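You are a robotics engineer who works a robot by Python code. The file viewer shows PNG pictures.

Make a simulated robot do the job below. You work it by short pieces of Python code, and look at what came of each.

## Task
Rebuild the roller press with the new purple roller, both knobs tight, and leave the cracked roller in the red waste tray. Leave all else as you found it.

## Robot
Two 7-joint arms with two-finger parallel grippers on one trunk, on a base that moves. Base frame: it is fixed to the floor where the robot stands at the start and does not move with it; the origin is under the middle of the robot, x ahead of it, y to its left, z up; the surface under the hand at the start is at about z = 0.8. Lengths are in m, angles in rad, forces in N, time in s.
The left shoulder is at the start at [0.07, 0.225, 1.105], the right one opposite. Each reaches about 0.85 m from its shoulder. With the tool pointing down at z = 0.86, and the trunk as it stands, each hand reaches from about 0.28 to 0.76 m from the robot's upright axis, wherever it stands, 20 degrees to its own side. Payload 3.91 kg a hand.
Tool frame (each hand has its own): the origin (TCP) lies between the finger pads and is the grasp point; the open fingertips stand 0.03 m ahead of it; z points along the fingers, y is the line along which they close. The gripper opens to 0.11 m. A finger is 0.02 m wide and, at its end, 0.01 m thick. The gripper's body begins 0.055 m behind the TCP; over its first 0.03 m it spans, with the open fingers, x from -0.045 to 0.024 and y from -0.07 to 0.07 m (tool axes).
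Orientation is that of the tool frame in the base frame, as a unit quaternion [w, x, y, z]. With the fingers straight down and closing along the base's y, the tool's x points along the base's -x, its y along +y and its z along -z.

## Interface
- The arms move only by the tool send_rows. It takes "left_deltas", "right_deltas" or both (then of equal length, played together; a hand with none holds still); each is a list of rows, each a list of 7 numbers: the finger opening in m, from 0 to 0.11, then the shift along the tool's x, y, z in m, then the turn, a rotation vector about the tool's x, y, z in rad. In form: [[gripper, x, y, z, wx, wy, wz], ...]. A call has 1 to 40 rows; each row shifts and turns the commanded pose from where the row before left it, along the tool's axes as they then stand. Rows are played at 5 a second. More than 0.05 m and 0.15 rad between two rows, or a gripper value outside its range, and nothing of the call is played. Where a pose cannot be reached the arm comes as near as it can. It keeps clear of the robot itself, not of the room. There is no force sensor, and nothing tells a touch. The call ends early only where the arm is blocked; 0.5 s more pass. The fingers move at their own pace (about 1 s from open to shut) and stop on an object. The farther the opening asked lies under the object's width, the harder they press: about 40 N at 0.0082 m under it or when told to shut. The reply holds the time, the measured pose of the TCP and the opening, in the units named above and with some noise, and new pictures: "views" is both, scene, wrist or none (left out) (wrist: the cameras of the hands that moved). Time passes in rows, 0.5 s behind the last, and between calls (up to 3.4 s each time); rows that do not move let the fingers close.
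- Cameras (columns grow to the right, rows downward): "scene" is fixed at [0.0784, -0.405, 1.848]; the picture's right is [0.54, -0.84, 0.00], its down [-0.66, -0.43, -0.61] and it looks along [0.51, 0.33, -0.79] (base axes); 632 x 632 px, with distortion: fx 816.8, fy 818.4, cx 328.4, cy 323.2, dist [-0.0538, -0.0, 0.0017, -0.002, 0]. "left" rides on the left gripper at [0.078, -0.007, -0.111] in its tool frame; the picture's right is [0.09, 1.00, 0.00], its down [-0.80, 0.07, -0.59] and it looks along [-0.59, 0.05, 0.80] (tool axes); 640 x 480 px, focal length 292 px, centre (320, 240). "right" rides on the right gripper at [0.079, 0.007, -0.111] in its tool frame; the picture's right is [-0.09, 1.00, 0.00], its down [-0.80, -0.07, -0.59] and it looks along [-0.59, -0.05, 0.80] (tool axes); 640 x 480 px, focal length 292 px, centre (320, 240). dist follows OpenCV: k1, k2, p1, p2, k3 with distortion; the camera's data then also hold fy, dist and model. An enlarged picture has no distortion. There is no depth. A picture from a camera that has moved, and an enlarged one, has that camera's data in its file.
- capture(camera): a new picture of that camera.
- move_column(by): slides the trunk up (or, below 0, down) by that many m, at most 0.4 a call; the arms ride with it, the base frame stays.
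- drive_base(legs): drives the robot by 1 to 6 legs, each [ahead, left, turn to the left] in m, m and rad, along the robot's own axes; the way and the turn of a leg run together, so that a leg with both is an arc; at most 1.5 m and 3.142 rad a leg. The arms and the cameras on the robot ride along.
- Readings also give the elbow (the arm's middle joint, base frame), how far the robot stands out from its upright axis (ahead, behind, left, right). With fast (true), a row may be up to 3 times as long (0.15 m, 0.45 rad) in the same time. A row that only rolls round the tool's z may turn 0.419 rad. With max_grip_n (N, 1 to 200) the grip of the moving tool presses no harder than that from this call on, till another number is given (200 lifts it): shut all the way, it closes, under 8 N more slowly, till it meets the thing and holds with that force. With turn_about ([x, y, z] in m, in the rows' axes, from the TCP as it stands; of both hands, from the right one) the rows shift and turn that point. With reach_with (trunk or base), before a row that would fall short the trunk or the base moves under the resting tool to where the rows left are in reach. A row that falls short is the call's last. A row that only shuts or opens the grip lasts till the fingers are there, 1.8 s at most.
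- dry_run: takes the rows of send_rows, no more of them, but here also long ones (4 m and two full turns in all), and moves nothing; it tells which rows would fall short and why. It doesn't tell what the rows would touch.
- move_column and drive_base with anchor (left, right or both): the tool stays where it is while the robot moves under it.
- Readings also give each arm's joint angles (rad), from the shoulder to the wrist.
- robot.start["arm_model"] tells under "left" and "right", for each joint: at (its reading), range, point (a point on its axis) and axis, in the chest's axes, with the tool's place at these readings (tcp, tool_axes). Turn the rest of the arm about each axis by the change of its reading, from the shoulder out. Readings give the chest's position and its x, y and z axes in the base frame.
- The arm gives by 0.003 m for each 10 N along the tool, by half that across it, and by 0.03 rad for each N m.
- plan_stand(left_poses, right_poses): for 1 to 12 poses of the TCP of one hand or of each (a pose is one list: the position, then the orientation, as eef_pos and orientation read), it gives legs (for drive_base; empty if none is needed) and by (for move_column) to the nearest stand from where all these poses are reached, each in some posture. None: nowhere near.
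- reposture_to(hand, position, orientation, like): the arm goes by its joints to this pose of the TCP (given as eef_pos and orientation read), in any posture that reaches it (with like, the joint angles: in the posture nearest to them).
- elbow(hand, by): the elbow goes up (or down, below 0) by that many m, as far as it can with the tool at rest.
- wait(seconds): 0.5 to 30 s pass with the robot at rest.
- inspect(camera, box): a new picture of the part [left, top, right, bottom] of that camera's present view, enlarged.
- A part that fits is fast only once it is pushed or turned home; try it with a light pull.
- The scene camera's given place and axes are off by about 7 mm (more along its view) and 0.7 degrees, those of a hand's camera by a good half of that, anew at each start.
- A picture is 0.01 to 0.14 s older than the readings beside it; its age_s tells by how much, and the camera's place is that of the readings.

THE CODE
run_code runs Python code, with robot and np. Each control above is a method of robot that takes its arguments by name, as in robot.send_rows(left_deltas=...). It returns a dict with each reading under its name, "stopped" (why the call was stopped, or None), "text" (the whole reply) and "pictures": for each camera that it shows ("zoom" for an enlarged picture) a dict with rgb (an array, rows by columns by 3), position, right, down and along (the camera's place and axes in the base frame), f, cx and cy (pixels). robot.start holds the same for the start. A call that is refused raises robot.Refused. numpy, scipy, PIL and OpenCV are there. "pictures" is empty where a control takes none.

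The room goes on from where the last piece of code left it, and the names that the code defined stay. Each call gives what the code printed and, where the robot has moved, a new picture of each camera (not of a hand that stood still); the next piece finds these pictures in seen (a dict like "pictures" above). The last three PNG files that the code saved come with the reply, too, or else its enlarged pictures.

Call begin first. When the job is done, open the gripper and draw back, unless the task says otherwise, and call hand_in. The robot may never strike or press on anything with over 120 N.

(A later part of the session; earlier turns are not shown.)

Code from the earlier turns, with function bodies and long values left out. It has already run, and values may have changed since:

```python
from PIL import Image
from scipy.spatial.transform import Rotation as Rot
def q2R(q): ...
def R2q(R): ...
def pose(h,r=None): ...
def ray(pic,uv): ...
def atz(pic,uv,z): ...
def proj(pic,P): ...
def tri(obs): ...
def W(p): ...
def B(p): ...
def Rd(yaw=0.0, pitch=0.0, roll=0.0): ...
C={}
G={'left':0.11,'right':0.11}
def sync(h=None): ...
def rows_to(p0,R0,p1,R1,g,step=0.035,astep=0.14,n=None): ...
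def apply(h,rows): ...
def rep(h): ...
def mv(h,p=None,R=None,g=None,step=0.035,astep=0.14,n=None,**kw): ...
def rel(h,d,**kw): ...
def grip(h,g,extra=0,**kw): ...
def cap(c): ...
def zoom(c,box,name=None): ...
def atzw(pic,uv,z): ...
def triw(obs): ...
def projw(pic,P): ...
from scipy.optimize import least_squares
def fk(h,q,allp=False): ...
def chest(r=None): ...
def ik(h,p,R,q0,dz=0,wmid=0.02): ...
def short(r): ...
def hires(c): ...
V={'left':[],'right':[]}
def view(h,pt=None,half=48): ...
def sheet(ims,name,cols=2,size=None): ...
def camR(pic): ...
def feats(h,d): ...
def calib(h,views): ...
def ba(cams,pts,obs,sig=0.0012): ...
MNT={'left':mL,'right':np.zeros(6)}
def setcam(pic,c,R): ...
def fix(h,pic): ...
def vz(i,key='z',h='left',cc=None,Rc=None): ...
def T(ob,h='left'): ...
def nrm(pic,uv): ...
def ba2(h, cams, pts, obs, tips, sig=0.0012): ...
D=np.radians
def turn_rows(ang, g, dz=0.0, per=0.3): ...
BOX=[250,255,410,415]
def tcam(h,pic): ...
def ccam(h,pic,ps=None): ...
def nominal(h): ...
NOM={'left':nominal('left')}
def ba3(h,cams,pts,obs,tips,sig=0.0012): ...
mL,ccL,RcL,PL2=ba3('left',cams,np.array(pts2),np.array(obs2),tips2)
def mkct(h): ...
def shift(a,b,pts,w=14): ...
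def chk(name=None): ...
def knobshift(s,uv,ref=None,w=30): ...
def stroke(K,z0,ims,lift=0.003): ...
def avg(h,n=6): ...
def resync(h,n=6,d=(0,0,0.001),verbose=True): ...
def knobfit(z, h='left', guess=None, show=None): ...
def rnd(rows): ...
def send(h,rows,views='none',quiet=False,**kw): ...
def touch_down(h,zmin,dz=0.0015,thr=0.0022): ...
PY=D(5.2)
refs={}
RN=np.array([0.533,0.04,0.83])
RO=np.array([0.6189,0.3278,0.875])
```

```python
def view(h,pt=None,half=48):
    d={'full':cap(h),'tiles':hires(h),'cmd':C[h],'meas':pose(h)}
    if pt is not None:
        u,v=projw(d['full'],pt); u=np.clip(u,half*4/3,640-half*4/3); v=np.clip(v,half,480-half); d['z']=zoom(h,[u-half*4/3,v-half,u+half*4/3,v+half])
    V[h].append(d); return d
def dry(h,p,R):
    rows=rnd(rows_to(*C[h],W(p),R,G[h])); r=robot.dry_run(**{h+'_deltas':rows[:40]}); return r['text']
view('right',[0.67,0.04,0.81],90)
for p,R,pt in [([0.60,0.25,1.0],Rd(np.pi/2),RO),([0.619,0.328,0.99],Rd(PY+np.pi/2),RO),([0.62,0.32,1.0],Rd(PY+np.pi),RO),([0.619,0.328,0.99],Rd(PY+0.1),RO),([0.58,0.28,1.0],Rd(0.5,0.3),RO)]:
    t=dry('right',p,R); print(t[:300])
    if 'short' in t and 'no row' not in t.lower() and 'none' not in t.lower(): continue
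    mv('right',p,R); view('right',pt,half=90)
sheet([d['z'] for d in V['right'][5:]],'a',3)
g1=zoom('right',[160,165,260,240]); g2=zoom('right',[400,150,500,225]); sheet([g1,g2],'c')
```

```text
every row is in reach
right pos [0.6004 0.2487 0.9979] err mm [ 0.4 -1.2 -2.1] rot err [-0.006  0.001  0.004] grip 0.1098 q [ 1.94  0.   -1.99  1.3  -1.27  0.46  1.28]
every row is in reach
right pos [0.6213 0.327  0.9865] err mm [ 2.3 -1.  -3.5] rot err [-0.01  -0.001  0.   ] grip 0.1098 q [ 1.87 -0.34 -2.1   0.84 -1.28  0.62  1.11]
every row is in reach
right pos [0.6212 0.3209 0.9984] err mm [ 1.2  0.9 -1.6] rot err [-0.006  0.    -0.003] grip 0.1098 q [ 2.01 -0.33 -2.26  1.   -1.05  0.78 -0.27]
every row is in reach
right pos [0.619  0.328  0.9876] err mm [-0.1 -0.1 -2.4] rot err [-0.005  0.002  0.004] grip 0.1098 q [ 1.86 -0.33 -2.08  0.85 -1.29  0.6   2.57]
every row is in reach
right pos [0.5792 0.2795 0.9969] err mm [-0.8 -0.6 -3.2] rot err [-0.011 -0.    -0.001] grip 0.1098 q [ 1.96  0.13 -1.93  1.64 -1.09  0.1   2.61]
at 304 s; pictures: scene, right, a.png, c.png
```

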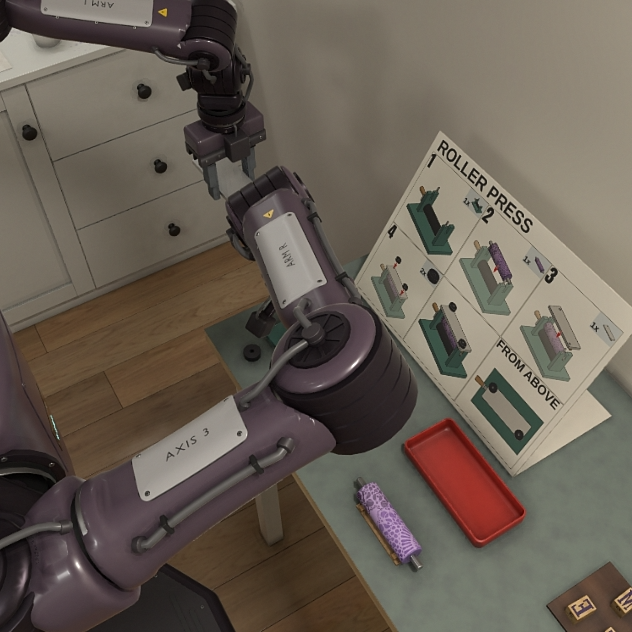

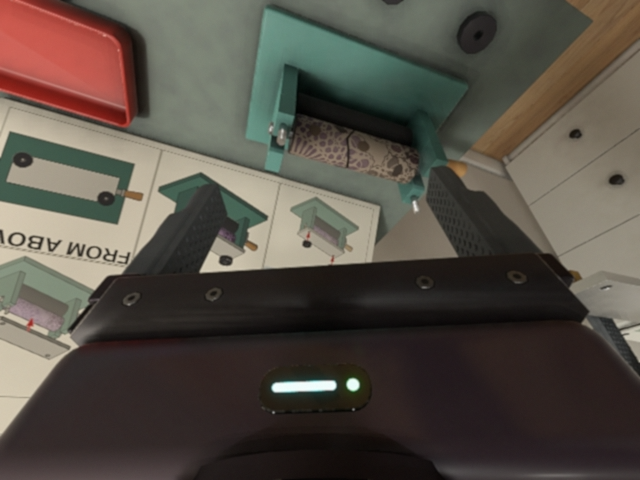

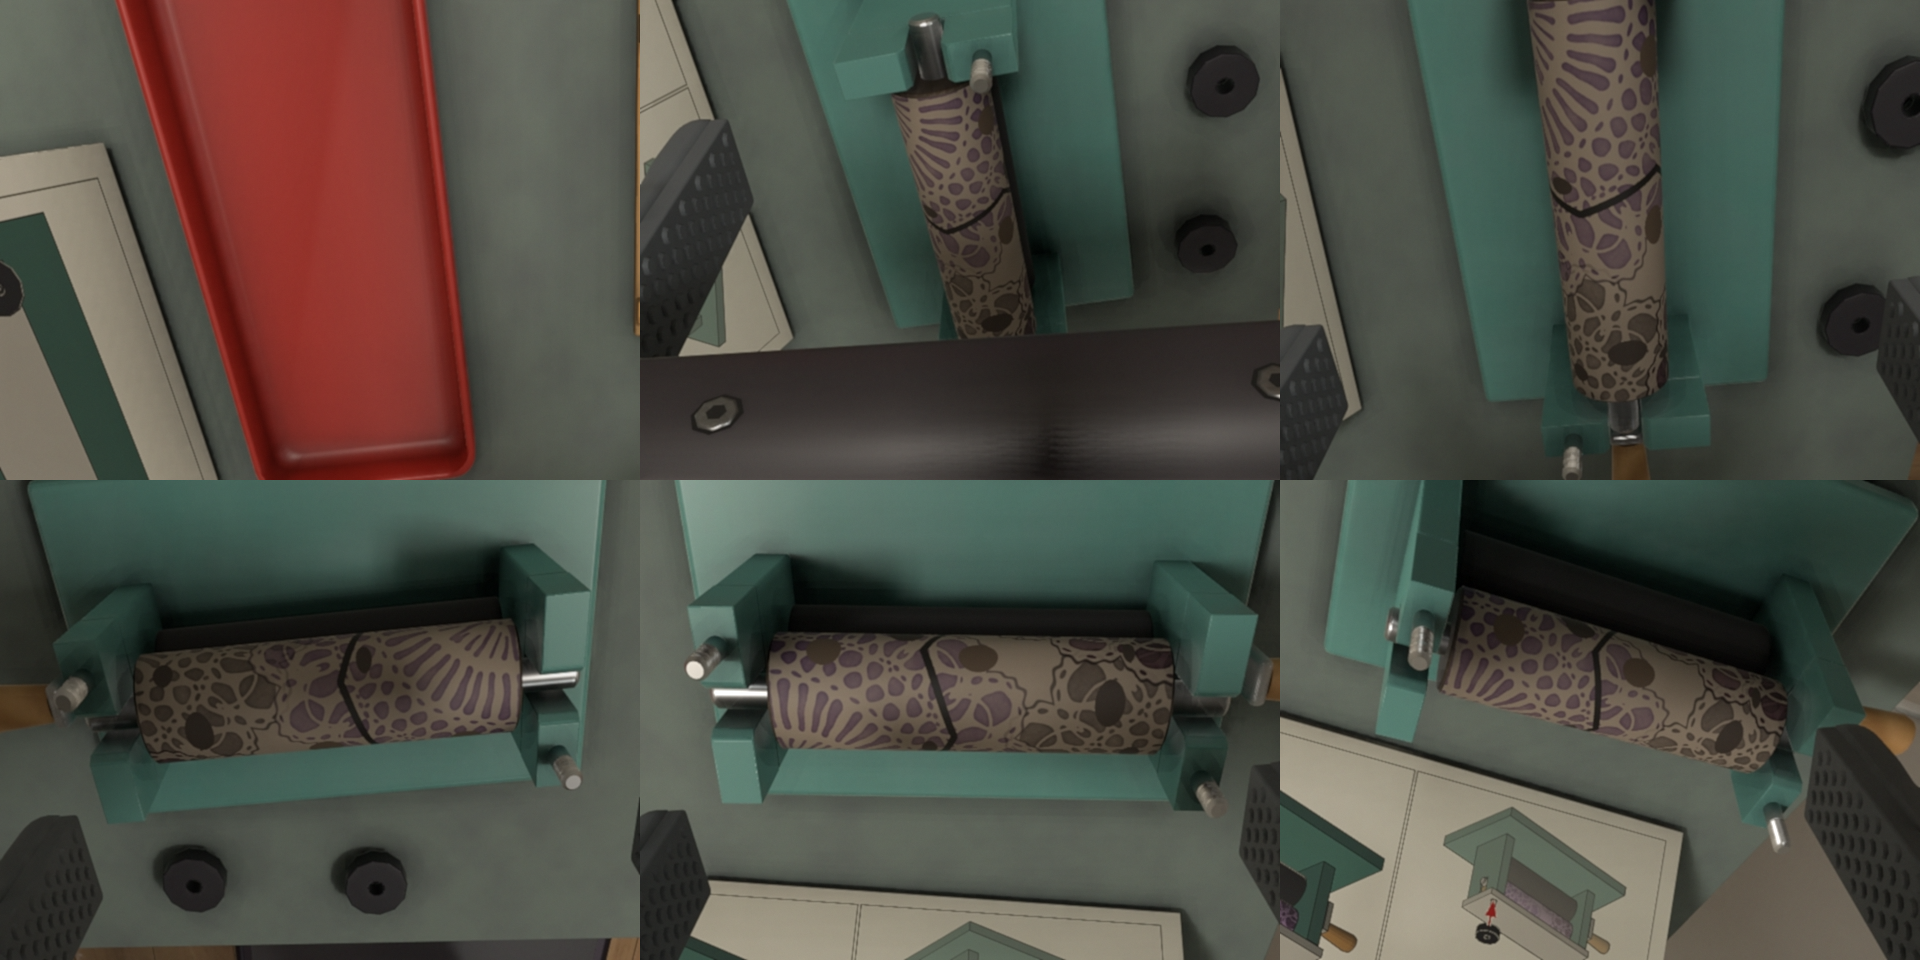

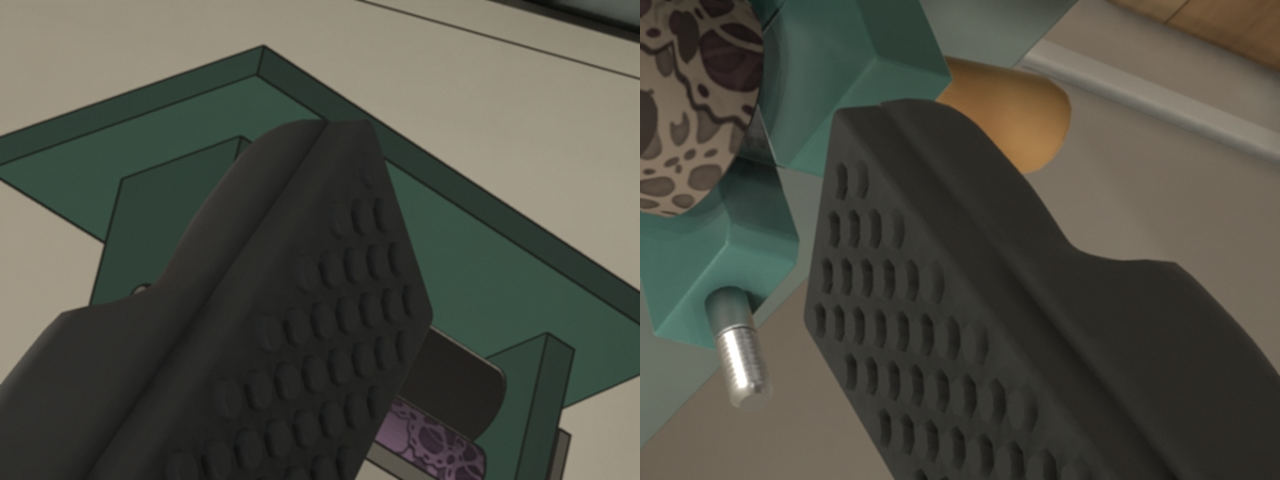

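```python
NOM['right']=(np.array([0.0788,0.0068,-0.1112]),Rot.from_matrix([d['meas'][1].T@camR(d['full']) for d in V['right']]).mean().as_matrix())
print(np.mean([d['meas'][1].T@(np.array(d['full']['position'])-d['meas'][0]) for d in V['right']],0))
camsR,ptsR,obsR=calib('right',V['right']); print(len(ptsR),np.bincount(obsR[:,0].astype(int)))
if len(ptsR)>260:
    keep=np.sort(np.random.RandomState(0).choice(len(ptsR),260,replace=False)); mp=-np.ones(len(ptsR),int); mp[keep]=np.arange(260)
    obsR=obsR[mp[obsR[:,1].astype(int)]>=0]; obsR[:,1]=mp[obsR[:,1].astype(int)]; ptsR=ptsR[keep]
p2=list(ptsR); o2=list(obsR)
manR=[[(8,(572,301)),(9,(56,188)),(6,(339,80))],[(8,(63,221)),(9,(576,326)),(10,(498,364))]]
for ob in manR:
    for i,uv in ob: o2.append([i,len(p2)]+nrm(V['right'][i]['z'],uv))
    p2.append(tri([(V['right'][i]['z'],uv) for i,uv in ob])[0])
tipsR=[(nrm(g1,(371,120)),1,-.055),(nrm(g1,(433,316)),-1,-.055),(nrm(g2,(195,109)),1,.055),(nrm(g2,(164,322)),-1,.055)]
mR,ccR,RcR,PR=ba3('right',camsR,np.array(p2),np.array(o2),tipsR); MNT['right']=mR; mkct('right')
print('studs',B(PR[-2:]))
off=np.mean([B(d['meas'][0]-d['cmd'][0]) for d in V['right']],0); ro=np.mean([B(Rot.from_matrix(d['meas'][1]@d['cmd'][1].T).as_rotvec()) for d in V['right']],0); print(off,ro)
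```

```text
[ 0.0789  0.0073 -0.1113]
[903, 852, 1171, 851, 743, 856, 700, 1202, 1170, 821, 942]
291 [121 148 137 122  98 111  34  80  58  72  50]
it 38 median px 0.06313016230065505 mount [-0.0015  0.0059  0.0033  0.0005 -0.0018 -0.0041] tip [0.0095 0.0292] sd [0.0003 0.0006 0.0007 0.002  0.0016 0.0013 0.0001 0.0009]
tipres [ 0.6528  0.1759  0.9268  0.5696  0.0322  0.1354  0.1032 -0.2278 -0.2765]
dv rms [0.4913 0.5864 0.554  0.6221 1.3345 1.143 ]
studs [[0.6075 0.2607 0.9091]
 [0.6289 0.3946 0.9075]]
[ 0.0008 -0.0005 -0.0019] [-0.0064  0.0009  0.0006]
at 304 s; pictures: none, as the robot has not moved
```

```python
C['right']=(C['right'][0]+W(off),Rot.from_rotvec(W(ro)).as_matrix()@C['right'][1])
Pw=B(PR)
def cyl(P,c0):
    def f(x):
        a=np.array([-np.sin(x[2]),np.cos(x[2]),0]); d=P-[x[0],c0[1],x[1]]
        return np.linalg.norm(d-np.outer(d@a,a),axis=1)-x[3]
    s=least_squares(f,[c0[0],c0[2],0,0.017],loss='soft_l1',f_scale=0.0003); print(len(P),'x,z,yaw deg,r',s.x[0],s.x[1],np.degrees(s.x[2]),s.x[3],'mad',np.median(abs(s.fun))); return s.x
cn=cyl(Pw[(abs(Pw[:,0]-0.533)<0.03)&(abs(Pw[:,1]-0.04)<0.06)&(Pw[:,2]>0.815)&(Pw[:,2]<0.86)],RN)
co=cyl(Pw[(abs(Pw[:,0]-0.619)<0.03)&(abs(Pw[:,1]-0.328)<0.06)&(Pw[:,2]>0.86)&(Pw[:,2]<0.91)],RO)
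def TR(ob):
    a=triw([(vz(i,h='right'),uv) for i,uv in ob]); print(a[0],np.round(a[1]*1000,1)); return a[0]
print('new axle ends'); n1=TR([(0,(72,294)),(1,(61,284)),(2,(54,273)),(4,(592,130))]); n2=TR([(0,(597,237)),(1,(633,228)),(2,(618,212)),(4,(69,187))])
print((n1+n2)/2,np.linalg.norm(n1-n2),np.degrees(np.arctan2(-(n2-n1)[0],(n2-n1)[1])))
print('old axle ends'); o1=TR([(8,(579,199)),(9,(73,217)),(6,(285,21))]); o2_=TR([(8,(92,244)),(9,(587,219))])
print((o1+o2_)/2,np.linalg.norm(o1-o2_))
print('knob tops'); TR([(6,(585,85)),(8,(376,408))]); TR([(6,(567,249)),(7,(580,325)),(8,(194,406))])
f0=vz(0,'full',h='right'); f1_=vz(1,'full',h='right'); f4=vz(4,'full',h='right')
sheet([V['right'][i]['full'] for i in (0,1,2,5)],'a')
```

```text
173 x,z,yaw deg,r 0.5472279586794809 0.8215678414243093 1.475745923032451 0.01564393207735802 mad 8.606228054755527e-05
70 x,z,yaw deg,r 0.6185886484690166 0.8711320839468247 5.396263259005794 0.014951330388193046 mad 0.00010039232381182407
new axle ends
[ 0.5488 -0.0346  0.8203] [0.9 0.6 0.5 0.5]
[0.5461 0.1162 0.8205] [0.3 0.2 0.3 0.2]
[0.5475 0.0408 0.8204] 0.15082056615195574 1.0450747485255423
old axle ends
[0.6252 0.2538 0.8751] [0.4 1.  0.7]
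[0.6106 0.4007 0.8735] [0.3 0.3]
[0.6179 0.3273 0.8743] 0.14765428860204066
knob tops
[0.5154 0.3092 0.8117] [0.1 0.1]
[0.5168 0.3897 0.8122] [0.2 0.1 0.2]
at 304 s; pictures: a.png
```

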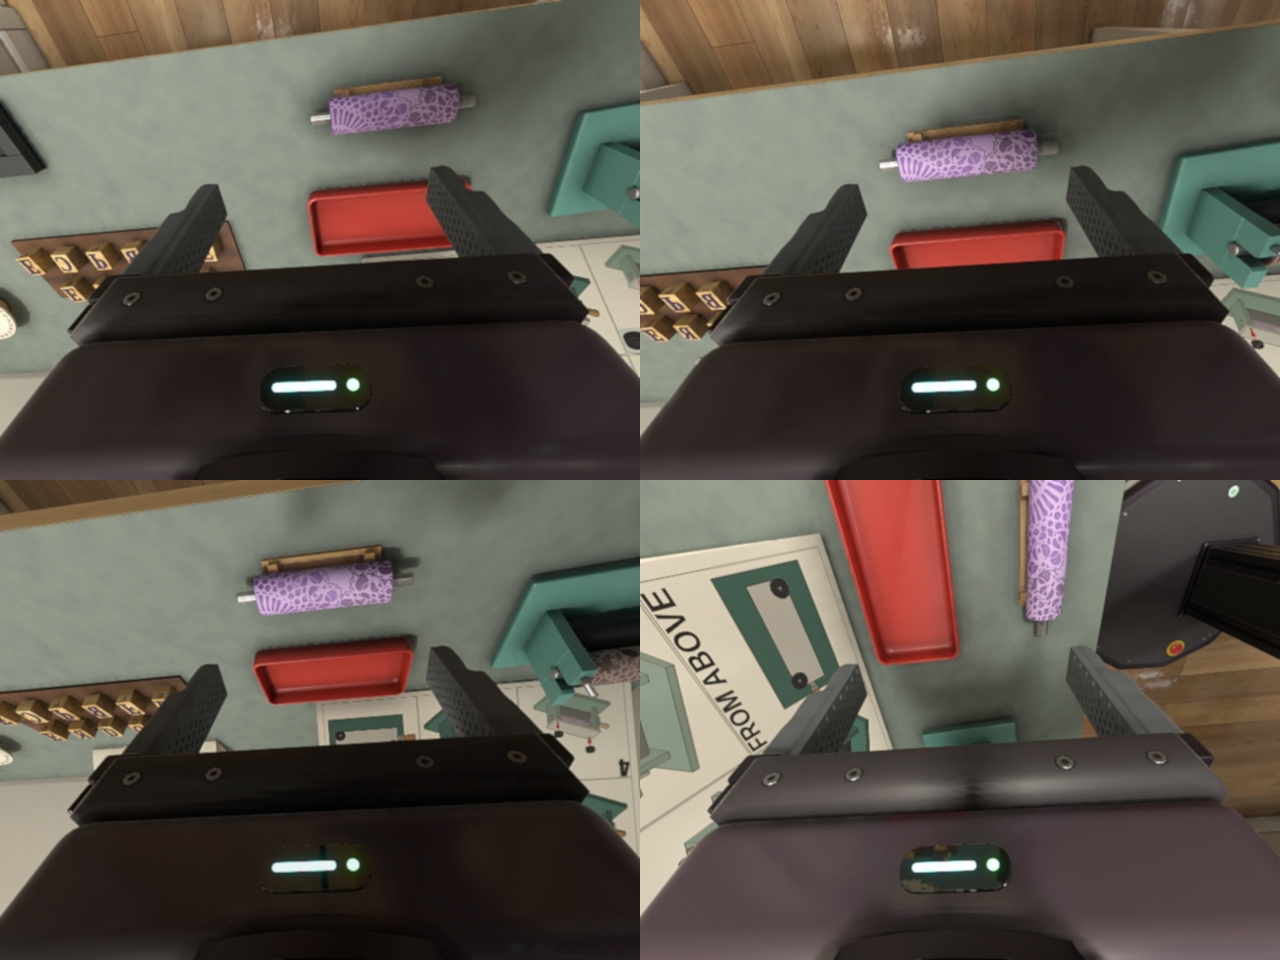

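```python
fr=lambda i: vz(i,'full',h='right')
t1=triw([(fr(2),(412,161)),(fr(5),(317.5,177))]); t2=triw([(fr(2),(405,212)),(fr(5),(240,183))]); t3=triw([(fr(2),(255,174)),(fr(0),(310,195)),(fr(4),(431,7))]); t4=triw([(fr(2),(266,222)),(fr(0),(318,253))]); print(t1,t2,t3,t4,sep='\n')
allP=np.vstack([B(PL2),B(PR)]); bp=allP[(allP[:,0]>0.725)&(allP[:,0]<0.9)&(allP[:,2]>0.81)&(allP[:,2]<1.15)&(allP[:,1]>0)&(allP[:,1]<0.45)]
s=least_squares(lambda x:x[0]+x[1]*(bp[:,2]-0.8)+x[2]*(bp[:,1]-0.2)-bp[:,0],[0.73,0.3,0],loss='soft_l1',f_scale=0.001); print('board x0,slope,yaw',s.x,len(bp))
RY=D(5.3); OC=np.array([0.6186,0.3276])
print(dry('right',[OC[0],OC[1],0.97],Rd(RY+np.pi/2)))
mv('right',[OC[0],OC[1],0.97],Rd(RY+np.pi/2),g=0.06)
print(dry('right',[OC[0],OC[1],0.893],Rd(RY+np.pi/2)))
mv('right',[OC[0],OC[1],0.893],step=0.015)
zo=zoom('right',[160,0,480,280],'a')
```

```text
(array([0.6306, 0.1347, 0.8089]), array([0.002, 0.002]))
(array([0.7128, 0.1353, 0.8173]), array([0.002, 0.002]))
(array([ 0.6359, -0.0466,  0.8051]), array([0.0025, 0.0024, 0.0046]))
(array([ 0.7039, -0.0437,  0.8266]), array([0.0034, 0.0034]))
board x0,slope,yaw [ 0.7303  0.5657 -0.0397] 66
every row is in reach
right pos [0.6187 0.3265 0.9706] err mm [ 0.1 -1.1  0.6] rot err [0.002 0.004 0.001] grip 0.0595 q [ 1.94 -0.34 -2.25  0.98 -1.05  0.72  1.3 ]
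every row is in reach
right pos [0.6166 0.3283 0.8923] err mm [-2.   0.8 -0.7] rot err [-0.002 -0.003 -0.001] grip 0.0595 q [ 1.7  -0.36 -2.2   0.83 -1.12  0.52  1.18]
at 308 s; pictures: scene, right, a.png
```

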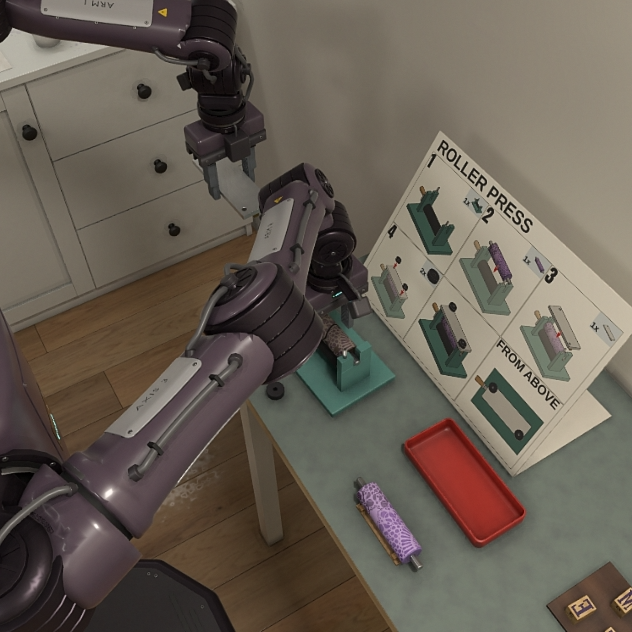

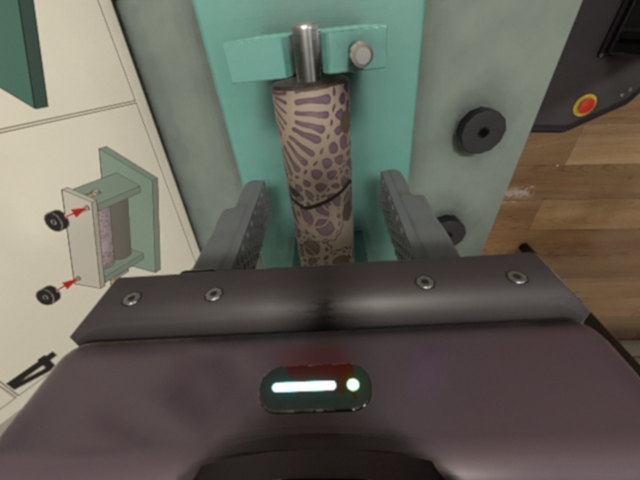

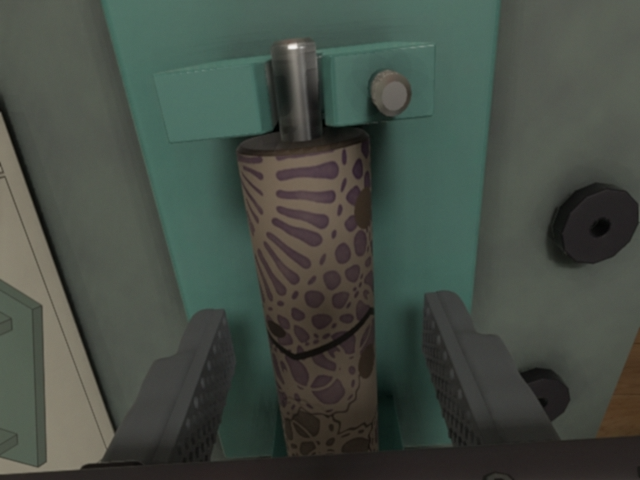

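```python
def rollfit(h,pic,left,right,r=0.0155,z0=None):
    zt=tcam(h,pic); rays=[(ray(zt,uv),-1) for uv in left]+[(ray(zt,uv),1) for uv in right]
    def f(x):
        a=np.array([1,x[2],x[3]]); a/=np.linalg.norm(a); c=np.array([0,x[0],x[1]]); out=[]
        for (o,d),s in rays:
            n=np.cross(d,a); n/=np.linalg.norm(n); n*=np.sign(n[1]); out.append(((o-c)@n)*s-r)
        return np.r_[out,x[3]*0.01]
    s=least_squares(f,[0,0.02,0,0]); print('y,z,yaw,pitch',s.x,'res',np.round(s.fun*1000,2)); return s.x
x=rollfit('right',zo,[(239.5,160),(260,290),(287,455)],[(369.5,145),(374,300),(378.5,452)],r=0.0152)
zt=tcam('right',zo); print('axle end',atz(zt,(294,41),0.02),'body end',atz(zt,(304,153),0.0067))
```

```text
y,z,yaw,pitch [-0.0011  0.0162 -0.002   0.0204] res [-0.13  0.05  0.08 -0.08 -0.02  0.1   0.2 ]
axle end [ 0.0729 -0.0012  0.02  ] body end [ 0.0535 -0.0008  0.0067]
at 308 s; pictures: none, as the robot has not moved
```

```python
send('right',[[0.06,0,-0.001,0,0,0,0]])
grip('right',0.0,extra=1,max_grip_n=30)
ROLL=(C['right'][0].copy(),C['right'][1].copy())
RB=[250,10,390,115]
rref={0:(zoom('right',[160,0,480,280]),zoom('right',RB),zoom('scene',[320,320,380,380]))}
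tot=0
for dz in (0.008,0.008,0.008,0.01):
    rel('right',[0,0,dz],step=0.003); tot=round(tot+dz,3)
    rref[tot]=(zoom('right',[160,0,480,280]),zoom('right',RB),zoom('scene',[320,320,380,380]))
sheet([v[1] for v in rref.values()],'a',3); sheet([v[2] for v in rref.values()],'b',3); Image.fromarray(rref[0][0]['rgb']).save('c.png'); chk()
```

```text
right pos [0.6201 0.3274 0.8927] err mm [ 0.5 -0.2 -0.3] rot err [-0.002 -0.003 -0.001] grip 0.0595 q [ 1.7  -0.36 -2.2   0.82 -1.12  0.53  1.18]
right pos [0.6196 0.3272 0.8929] err mm [ 0.  -0.5 -0.1] rot err [ 0.003  0.001 -0.003] grip 0.031 q [ 1.7  -0.36 -2.2   0.82 -1.12  0.53  1.18]
right pos [0.6193 0.3271 0.9006] err mm [-0.3 -0.6 -0.4] rot err [-0.     0.    -0.003] grip 0.031 q [ 1.71 -0.36 -2.19  0.83 -1.13  0.54  1.17]
right pos [0.6204 0.3282 0.9084] err mm [ 0.8  0.5 -0.6] rot err [ 0.003  0.001 -0.003] grip 0.031 q [ 1.73 -0.35 -2.18  0.84 -1.14  0.54  1.17]
right pos [0.6198 0.3265 0.9156] err mm [ 0.2 -1.2 -1.4] rot err [ 0.003  0.001 -0.003] grip 0.031 q [ 1.74 -0.35 -2.17  0.85 -1.15  0.55  1.17]
right pos [0.6187 0.328  0.9275] err mm [-0.9  0.3  0.5] rot err [-0.     0.    -0.003] grip 0.031 q [ 1.77 -0.34 -2.15  0.86 -1.17  0.55  1.17]
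press shift px (0.37mm each) [(-20, -27, 0.52), (1, 0, 0.99), (0, 0, 0.99)]
at 314 s; pictures: scene, right, a.png, b.png, c.png
```

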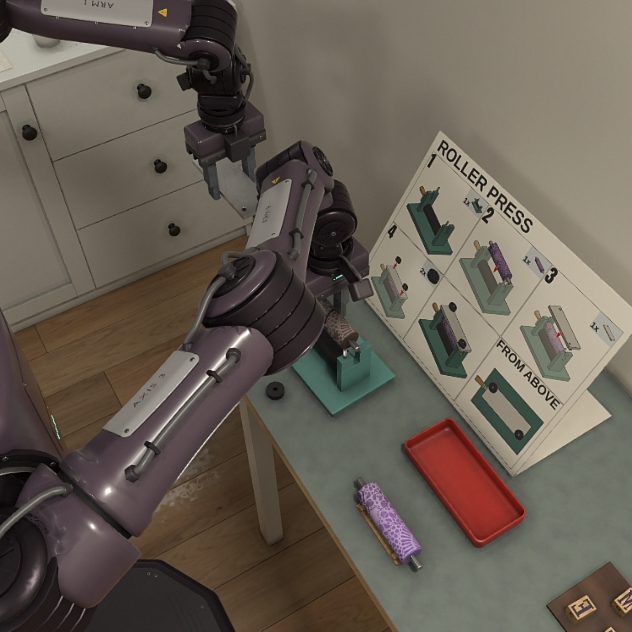

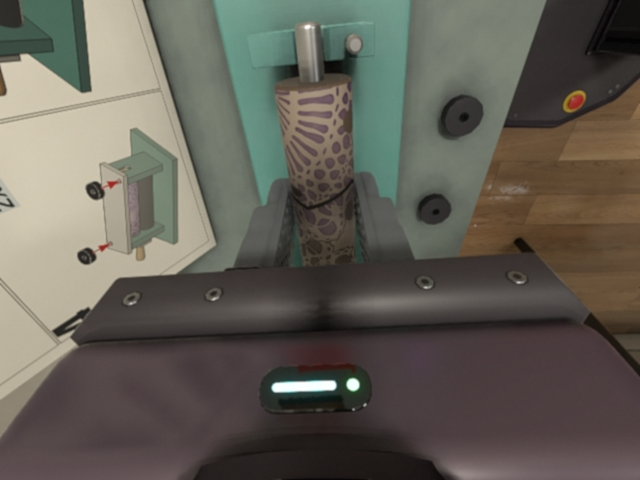

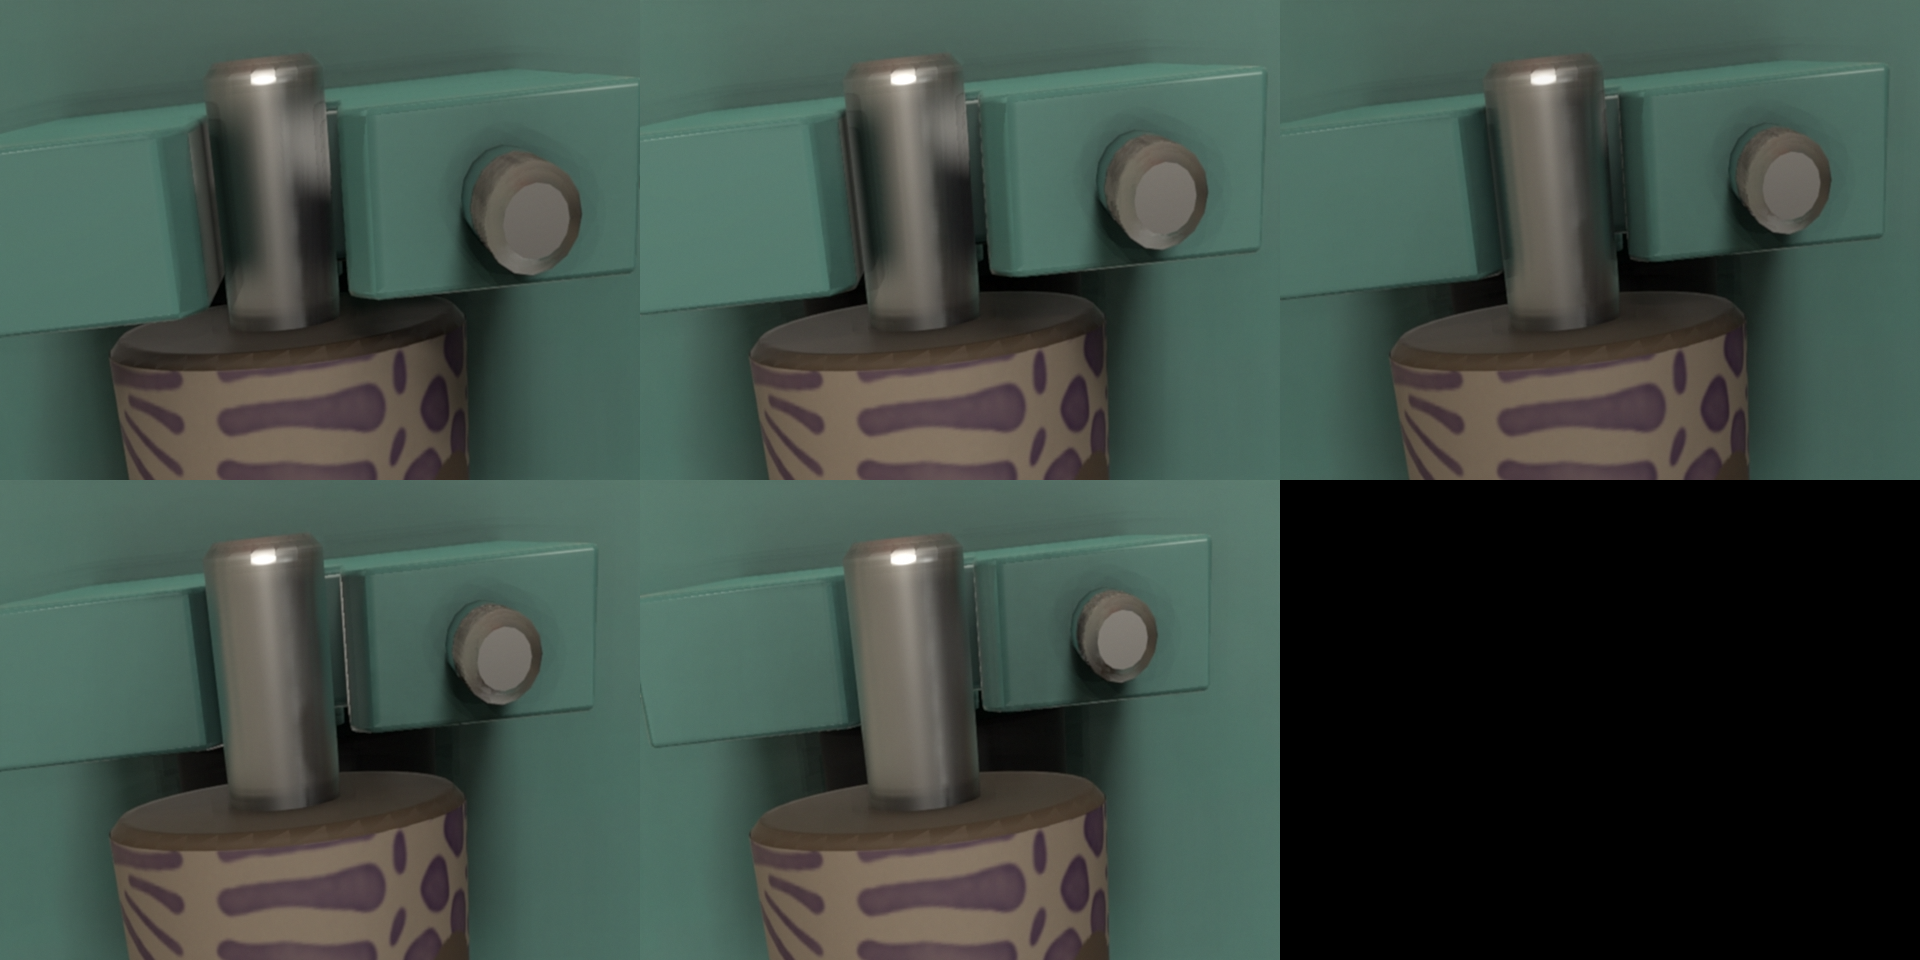

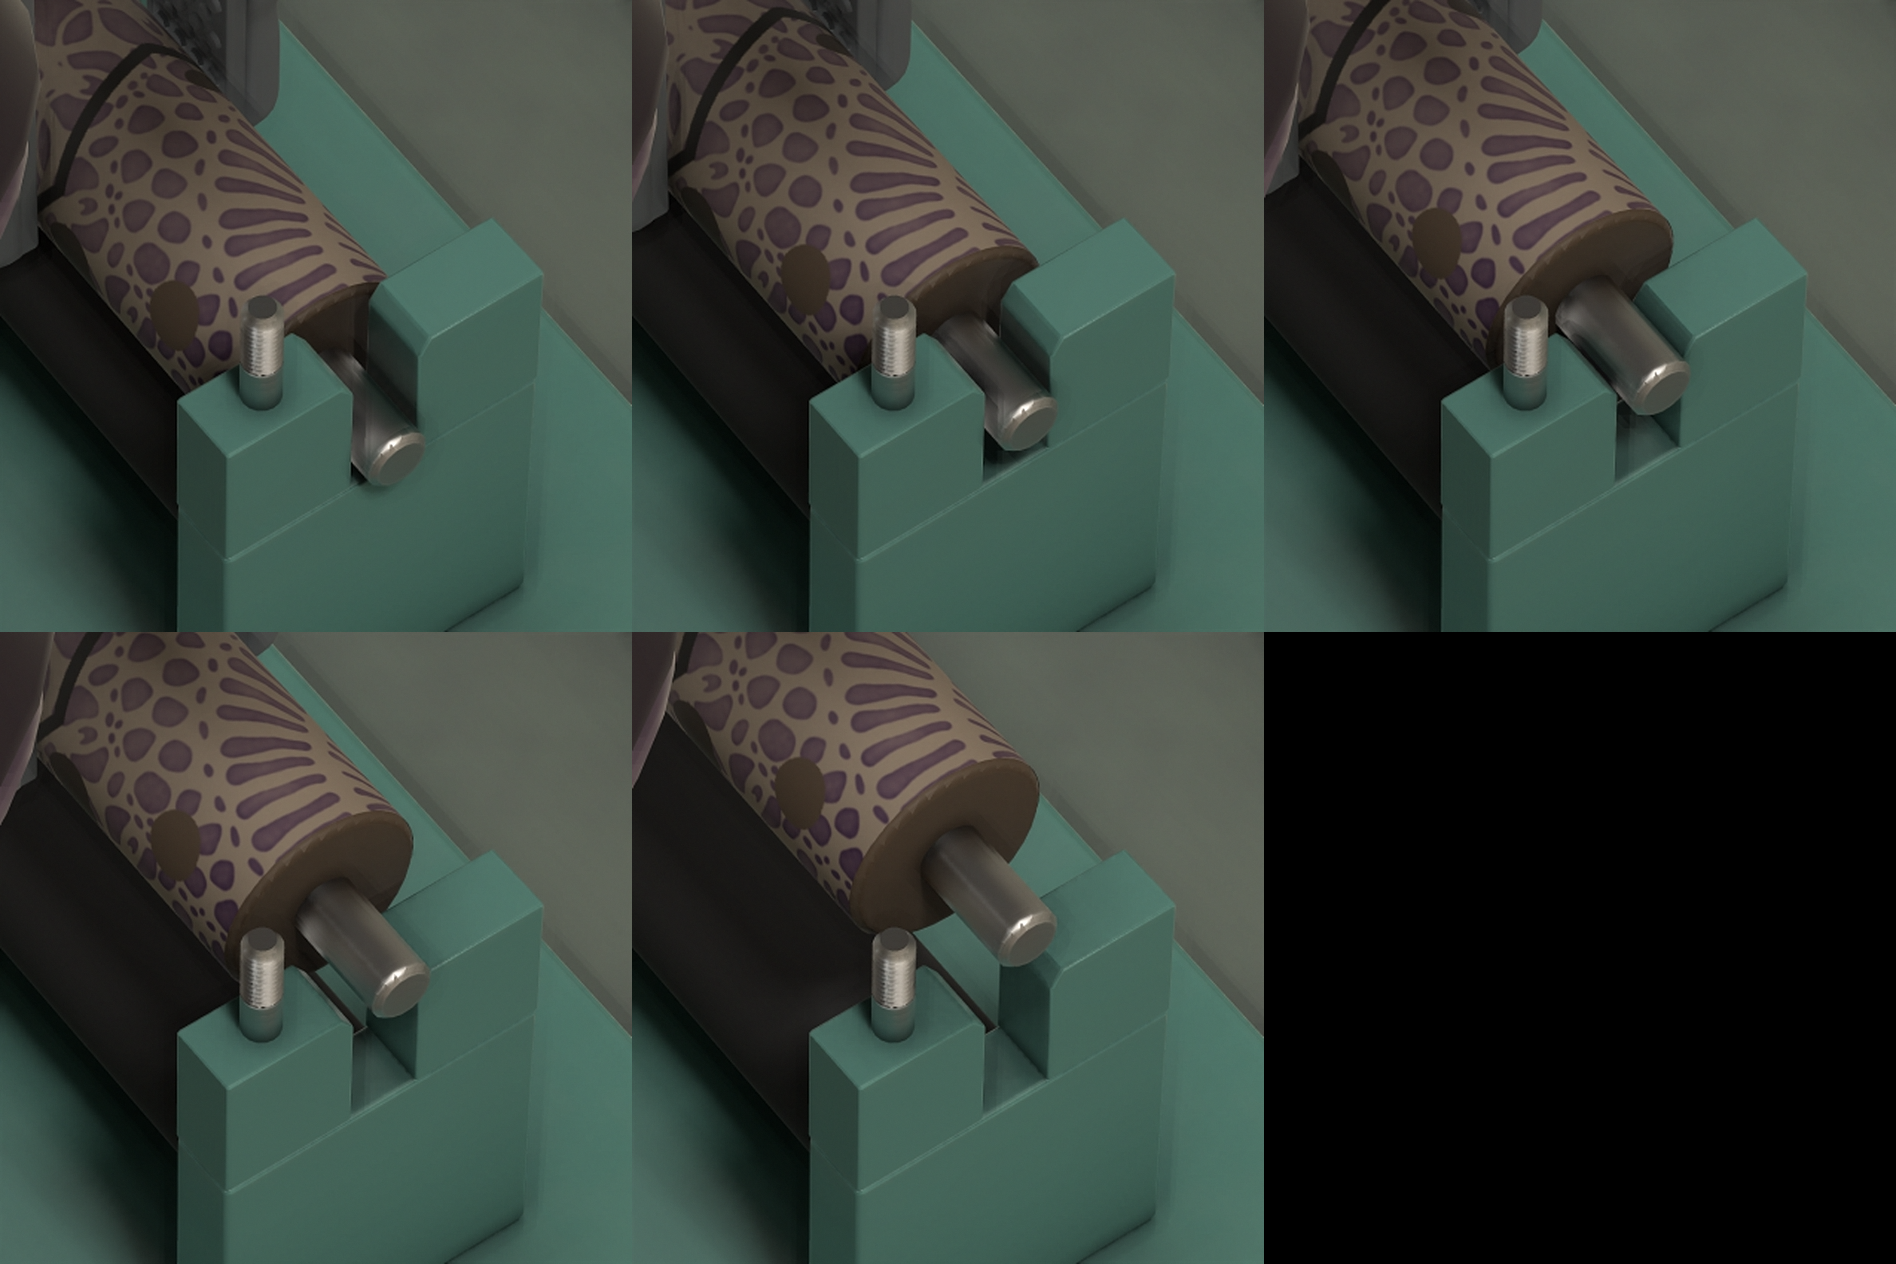

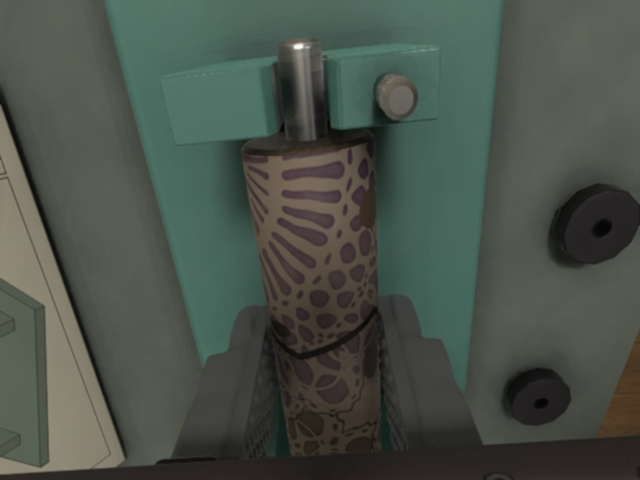

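```python
mv('right',[0.6196,0.3277,0.985],step=0.015)
mv('right',[0.63,0.12,0.985],Rd(np.pi/2+0.02),step=0.03)
mv('right',[0.67,0.044,0.96],Rd(np.pi/2+0.01),step=0.03)
zt1=fix('right',zoom('right',[160,0,480,280],'a'))
S_empty=zoom('scene',BOX)
```

```text
right pos [0.6193 0.3272 0.984 ] err mm [-0.3 -0.4 -1. ] rot err [ 0.003  0.001 -0.003] grip 0.031 q [ 1.88 -0.32 -2.1   0.88 -1.25  0.62  1.14]
right pos [0.6304 0.1188 0.9853] err mm [ 0.4 -1.2  0.3] rot err [ 0.002 -0.001  0.003] grip 0.031 q [ 1.97  0.31 -2.1   1.43 -1.21  0.42  1.08]
right pos [0.6709 0.0433 0.9611] err mm [ 0.9 -0.7  1.1] rot err [ 0.001 -0.003  0.006] grip 0.031 q [ 1.92  0.38 -2.2   1.28 -1.18  0.44  0.87]
at 319 s; pictures: scene, right, a.png
```

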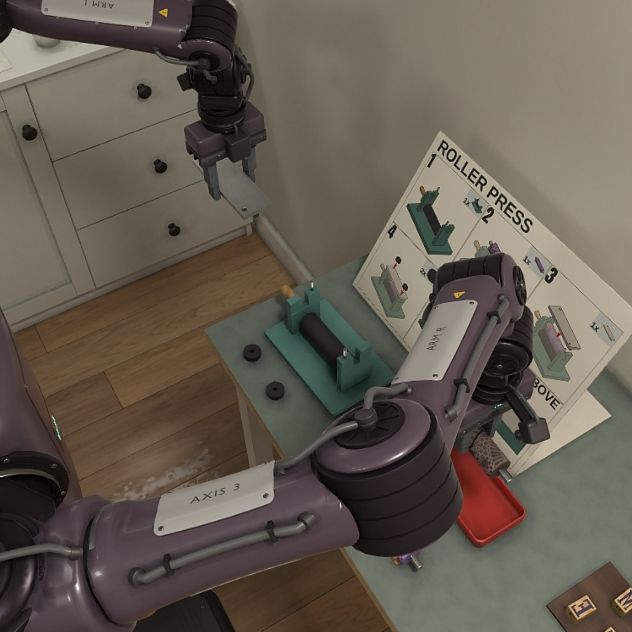

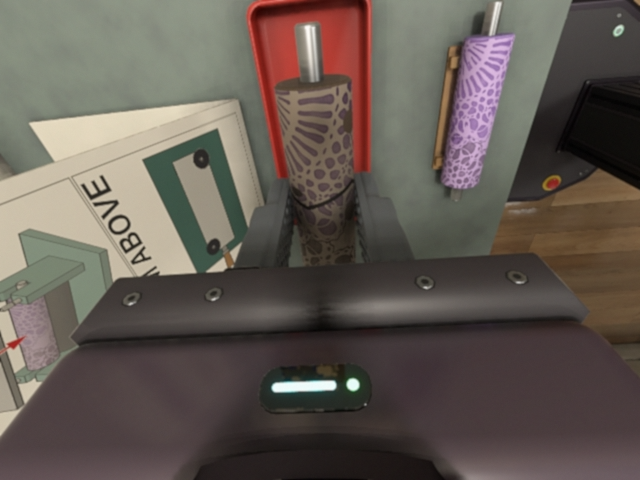

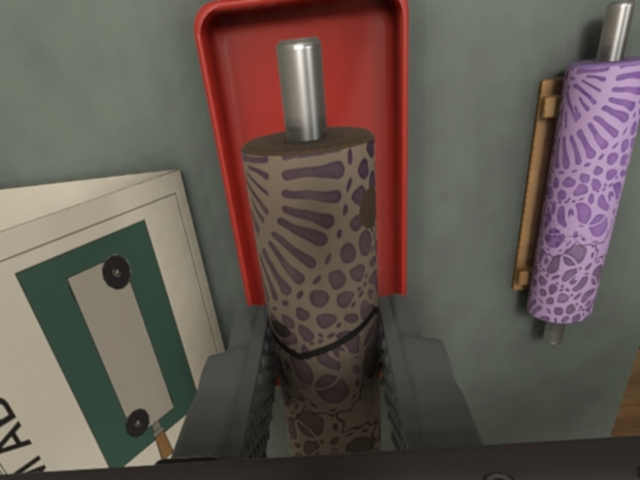

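```python
for zz in (0.818,0.822):
    print([np.round(atzw(zt1,uv,zz),4) for uv in [(200,40),(246,290),(407,20),(406,280),(225,0)]])
    print([np.round(atzw(vz(5,h='right'),uv,zz),4) for uv in [(120,5),(253,470),(427,5),(474,440),(400,478)]])
```

```text
[array([ 0.7141, -0.0331,  0.818 ]), array([0.7125, 0.0745, 0.818 ]), array([ 0.6303, -0.0335,  0.818 ]), array([0.6275, 0.0749, 0.818 ]), array([ 0.7016, -0.0449,  0.818 ])]
[array([ 0.7168, -0.0162,  0.818 ]), array([0.7146, 0.125 , 0.818 ]), array([ 0.6301, -0.0089,  0.818 ]), array([0.6278, 0.1199, 0.818 ]), array([0.658, 0.133, 0.818])]
[array([ 0.7133, -0.0331,  0.822 ]), array([0.7117, 0.0728, 0.822 ]), array([ 0.6309, -0.0335,  0.822 ]), array([0.6281, 0.0732, 0.822 ]), array([ 0.701 , -0.0446,  0.822 ])]
[array([ 0.7154, -0.0159,  0.822 ]), array([0.7132, 0.1234, 0.822 ]), array([ 0.6299, -0.0087,  0.822 ]), array([0.6277, 0.1184, 0.822 ]), array([0.6575, 0.1313, 0.822 ])]
at 319 s; pictures: none, as the robot has not moved
```

```python
mv('right',[0.6708,0.0435,0.87],Rd(np.pi/2+D(1.2)),step=0.02)
z1=zoom('right',[160,0,480,280])
mv('right',[0.6708,0.0435,0.848],step=0.008)
zs=touch_down('right',0.834)
z2=zoom('right',[160,0,480,280]); sheet([z1,z2],'a'); zoom('scene',[400,410,540,550],'b')
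```

```text
right pos [0.6702 0.0424 0.8699] err mm [-0.7 -1.2 -0.1] rot err [0.    0.    0.002] grip 0.031 q [ 1.71  0.35 -2.2   1.17 -1.07  0.34  0.85]
right pos [0.6708 0.0411 0.8473] err mm [-0.  -2.4 -0.7] rot err [-0.001  0.003  0.003] grip 0.031 q [ 1.66  0.33 -2.21  1.13 -1.04  0.32  0.84]
[(np.float64(0.8465), np.float64(0.846)), (np.float64(0.845), np.float64(0.8449)), (np.float64(0.8435), np.float64(0.8423)), (np.float64(0.842), np.float64(0.8432)), (np.float64(0.8405), np.float64(0.843))]
at 323 s; pictures: scene, right, a.png, b.png
```

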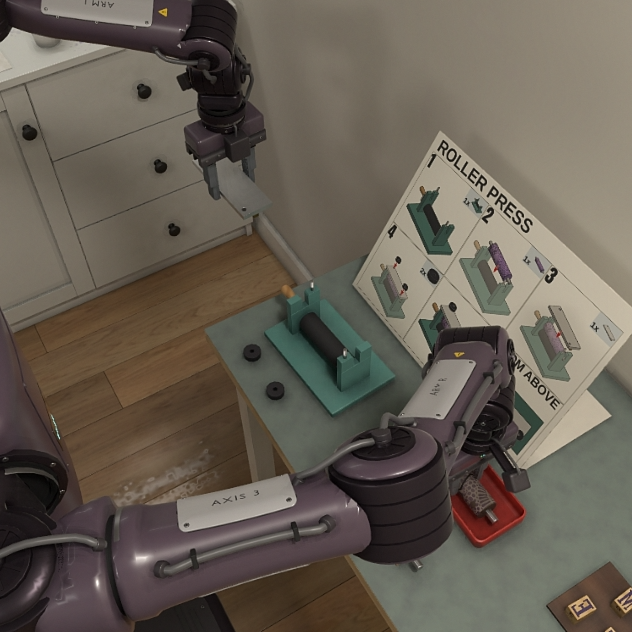

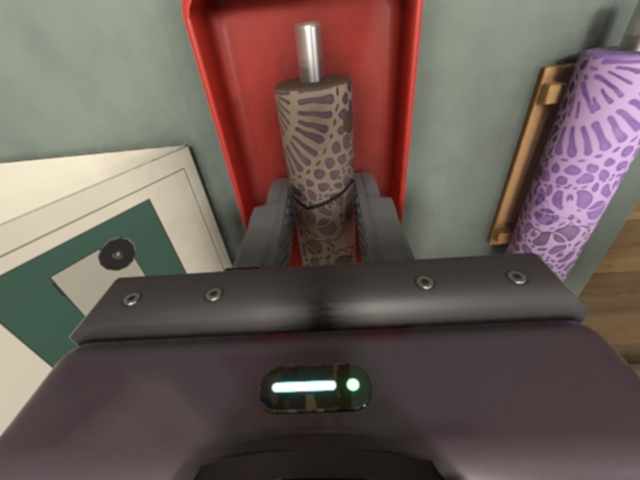

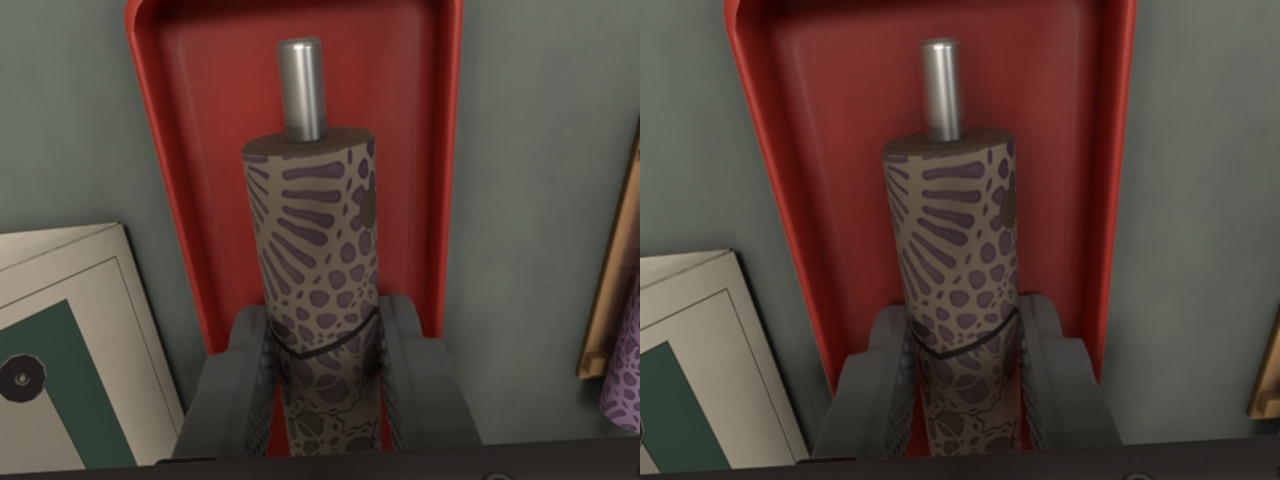

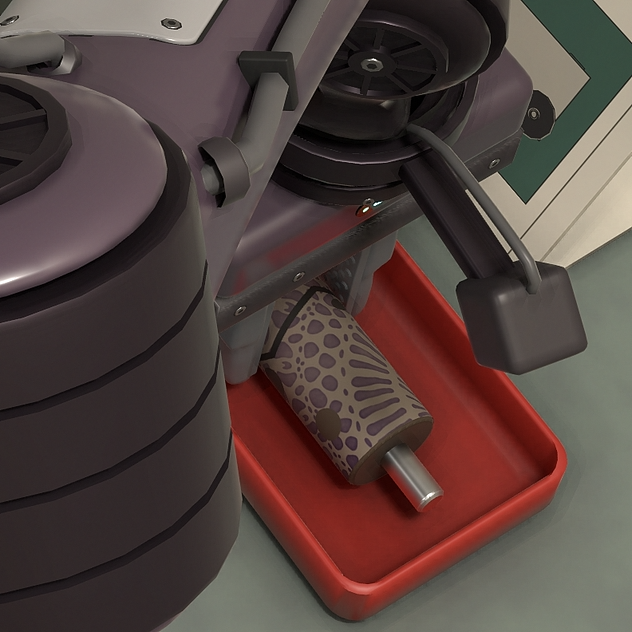

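```python
rel('right',[0,0,-0.0015])
if B(pose('right')[0])[2]>0.8413:
    mv('right',[0.6708,0.0435,0.8425])
    grip('right',0.04,extra=2)
    rel('right',[0,0,0.03],step=0.008)
    mv('right',[0.66,0.0435,0.96],g=0.06)
    zoom('right',[160,0,480,280],'a')
```

```text
right pos [0.6711 0.0427 0.8429] err mm [ 0.3 -0.9  3.9] rot err [0.003 0.001 0.002] grip 0.031 q [ 1.65  0.33 -2.21  1.12 -1.03  0.32  0.84]
right pos [0.6714 0.0429 0.843 ] err mm [ 0.5 -0.7  0.5] rot err [0.004 0.002 0.002] grip 0.031 q [ 1.65  0.32 -2.21  1.12 -1.04  0.32  0.84]
right pos [0.671  0.0428 0.8433] err mm [ 0.2 -0.7  0.8] rot err [0.001 0.002 0.002] grip 0.0401 q [ 1.65  0.32 -2.21  1.12 -1.04  0.32  0.84]
right pos [0.6706 0.0426 0.8724] err mm [-0.2 -0.9 -0.1] rot err [0.001 0.002 0.002] grip 0.0401 q [ 1.71  0.35 -2.18  1.17 -1.09  0.33  0.84]
right pos [0.6591 0.043  0.9591] err mm [-1.  -0.5 -0.9] rot err [0.    0.    0.002] grip 0.0598 q [ 1.88  0.43 -2.11  1.32 -1.24  0.37  0.85]
at 328 s; pictures: scene, right, a.png
```

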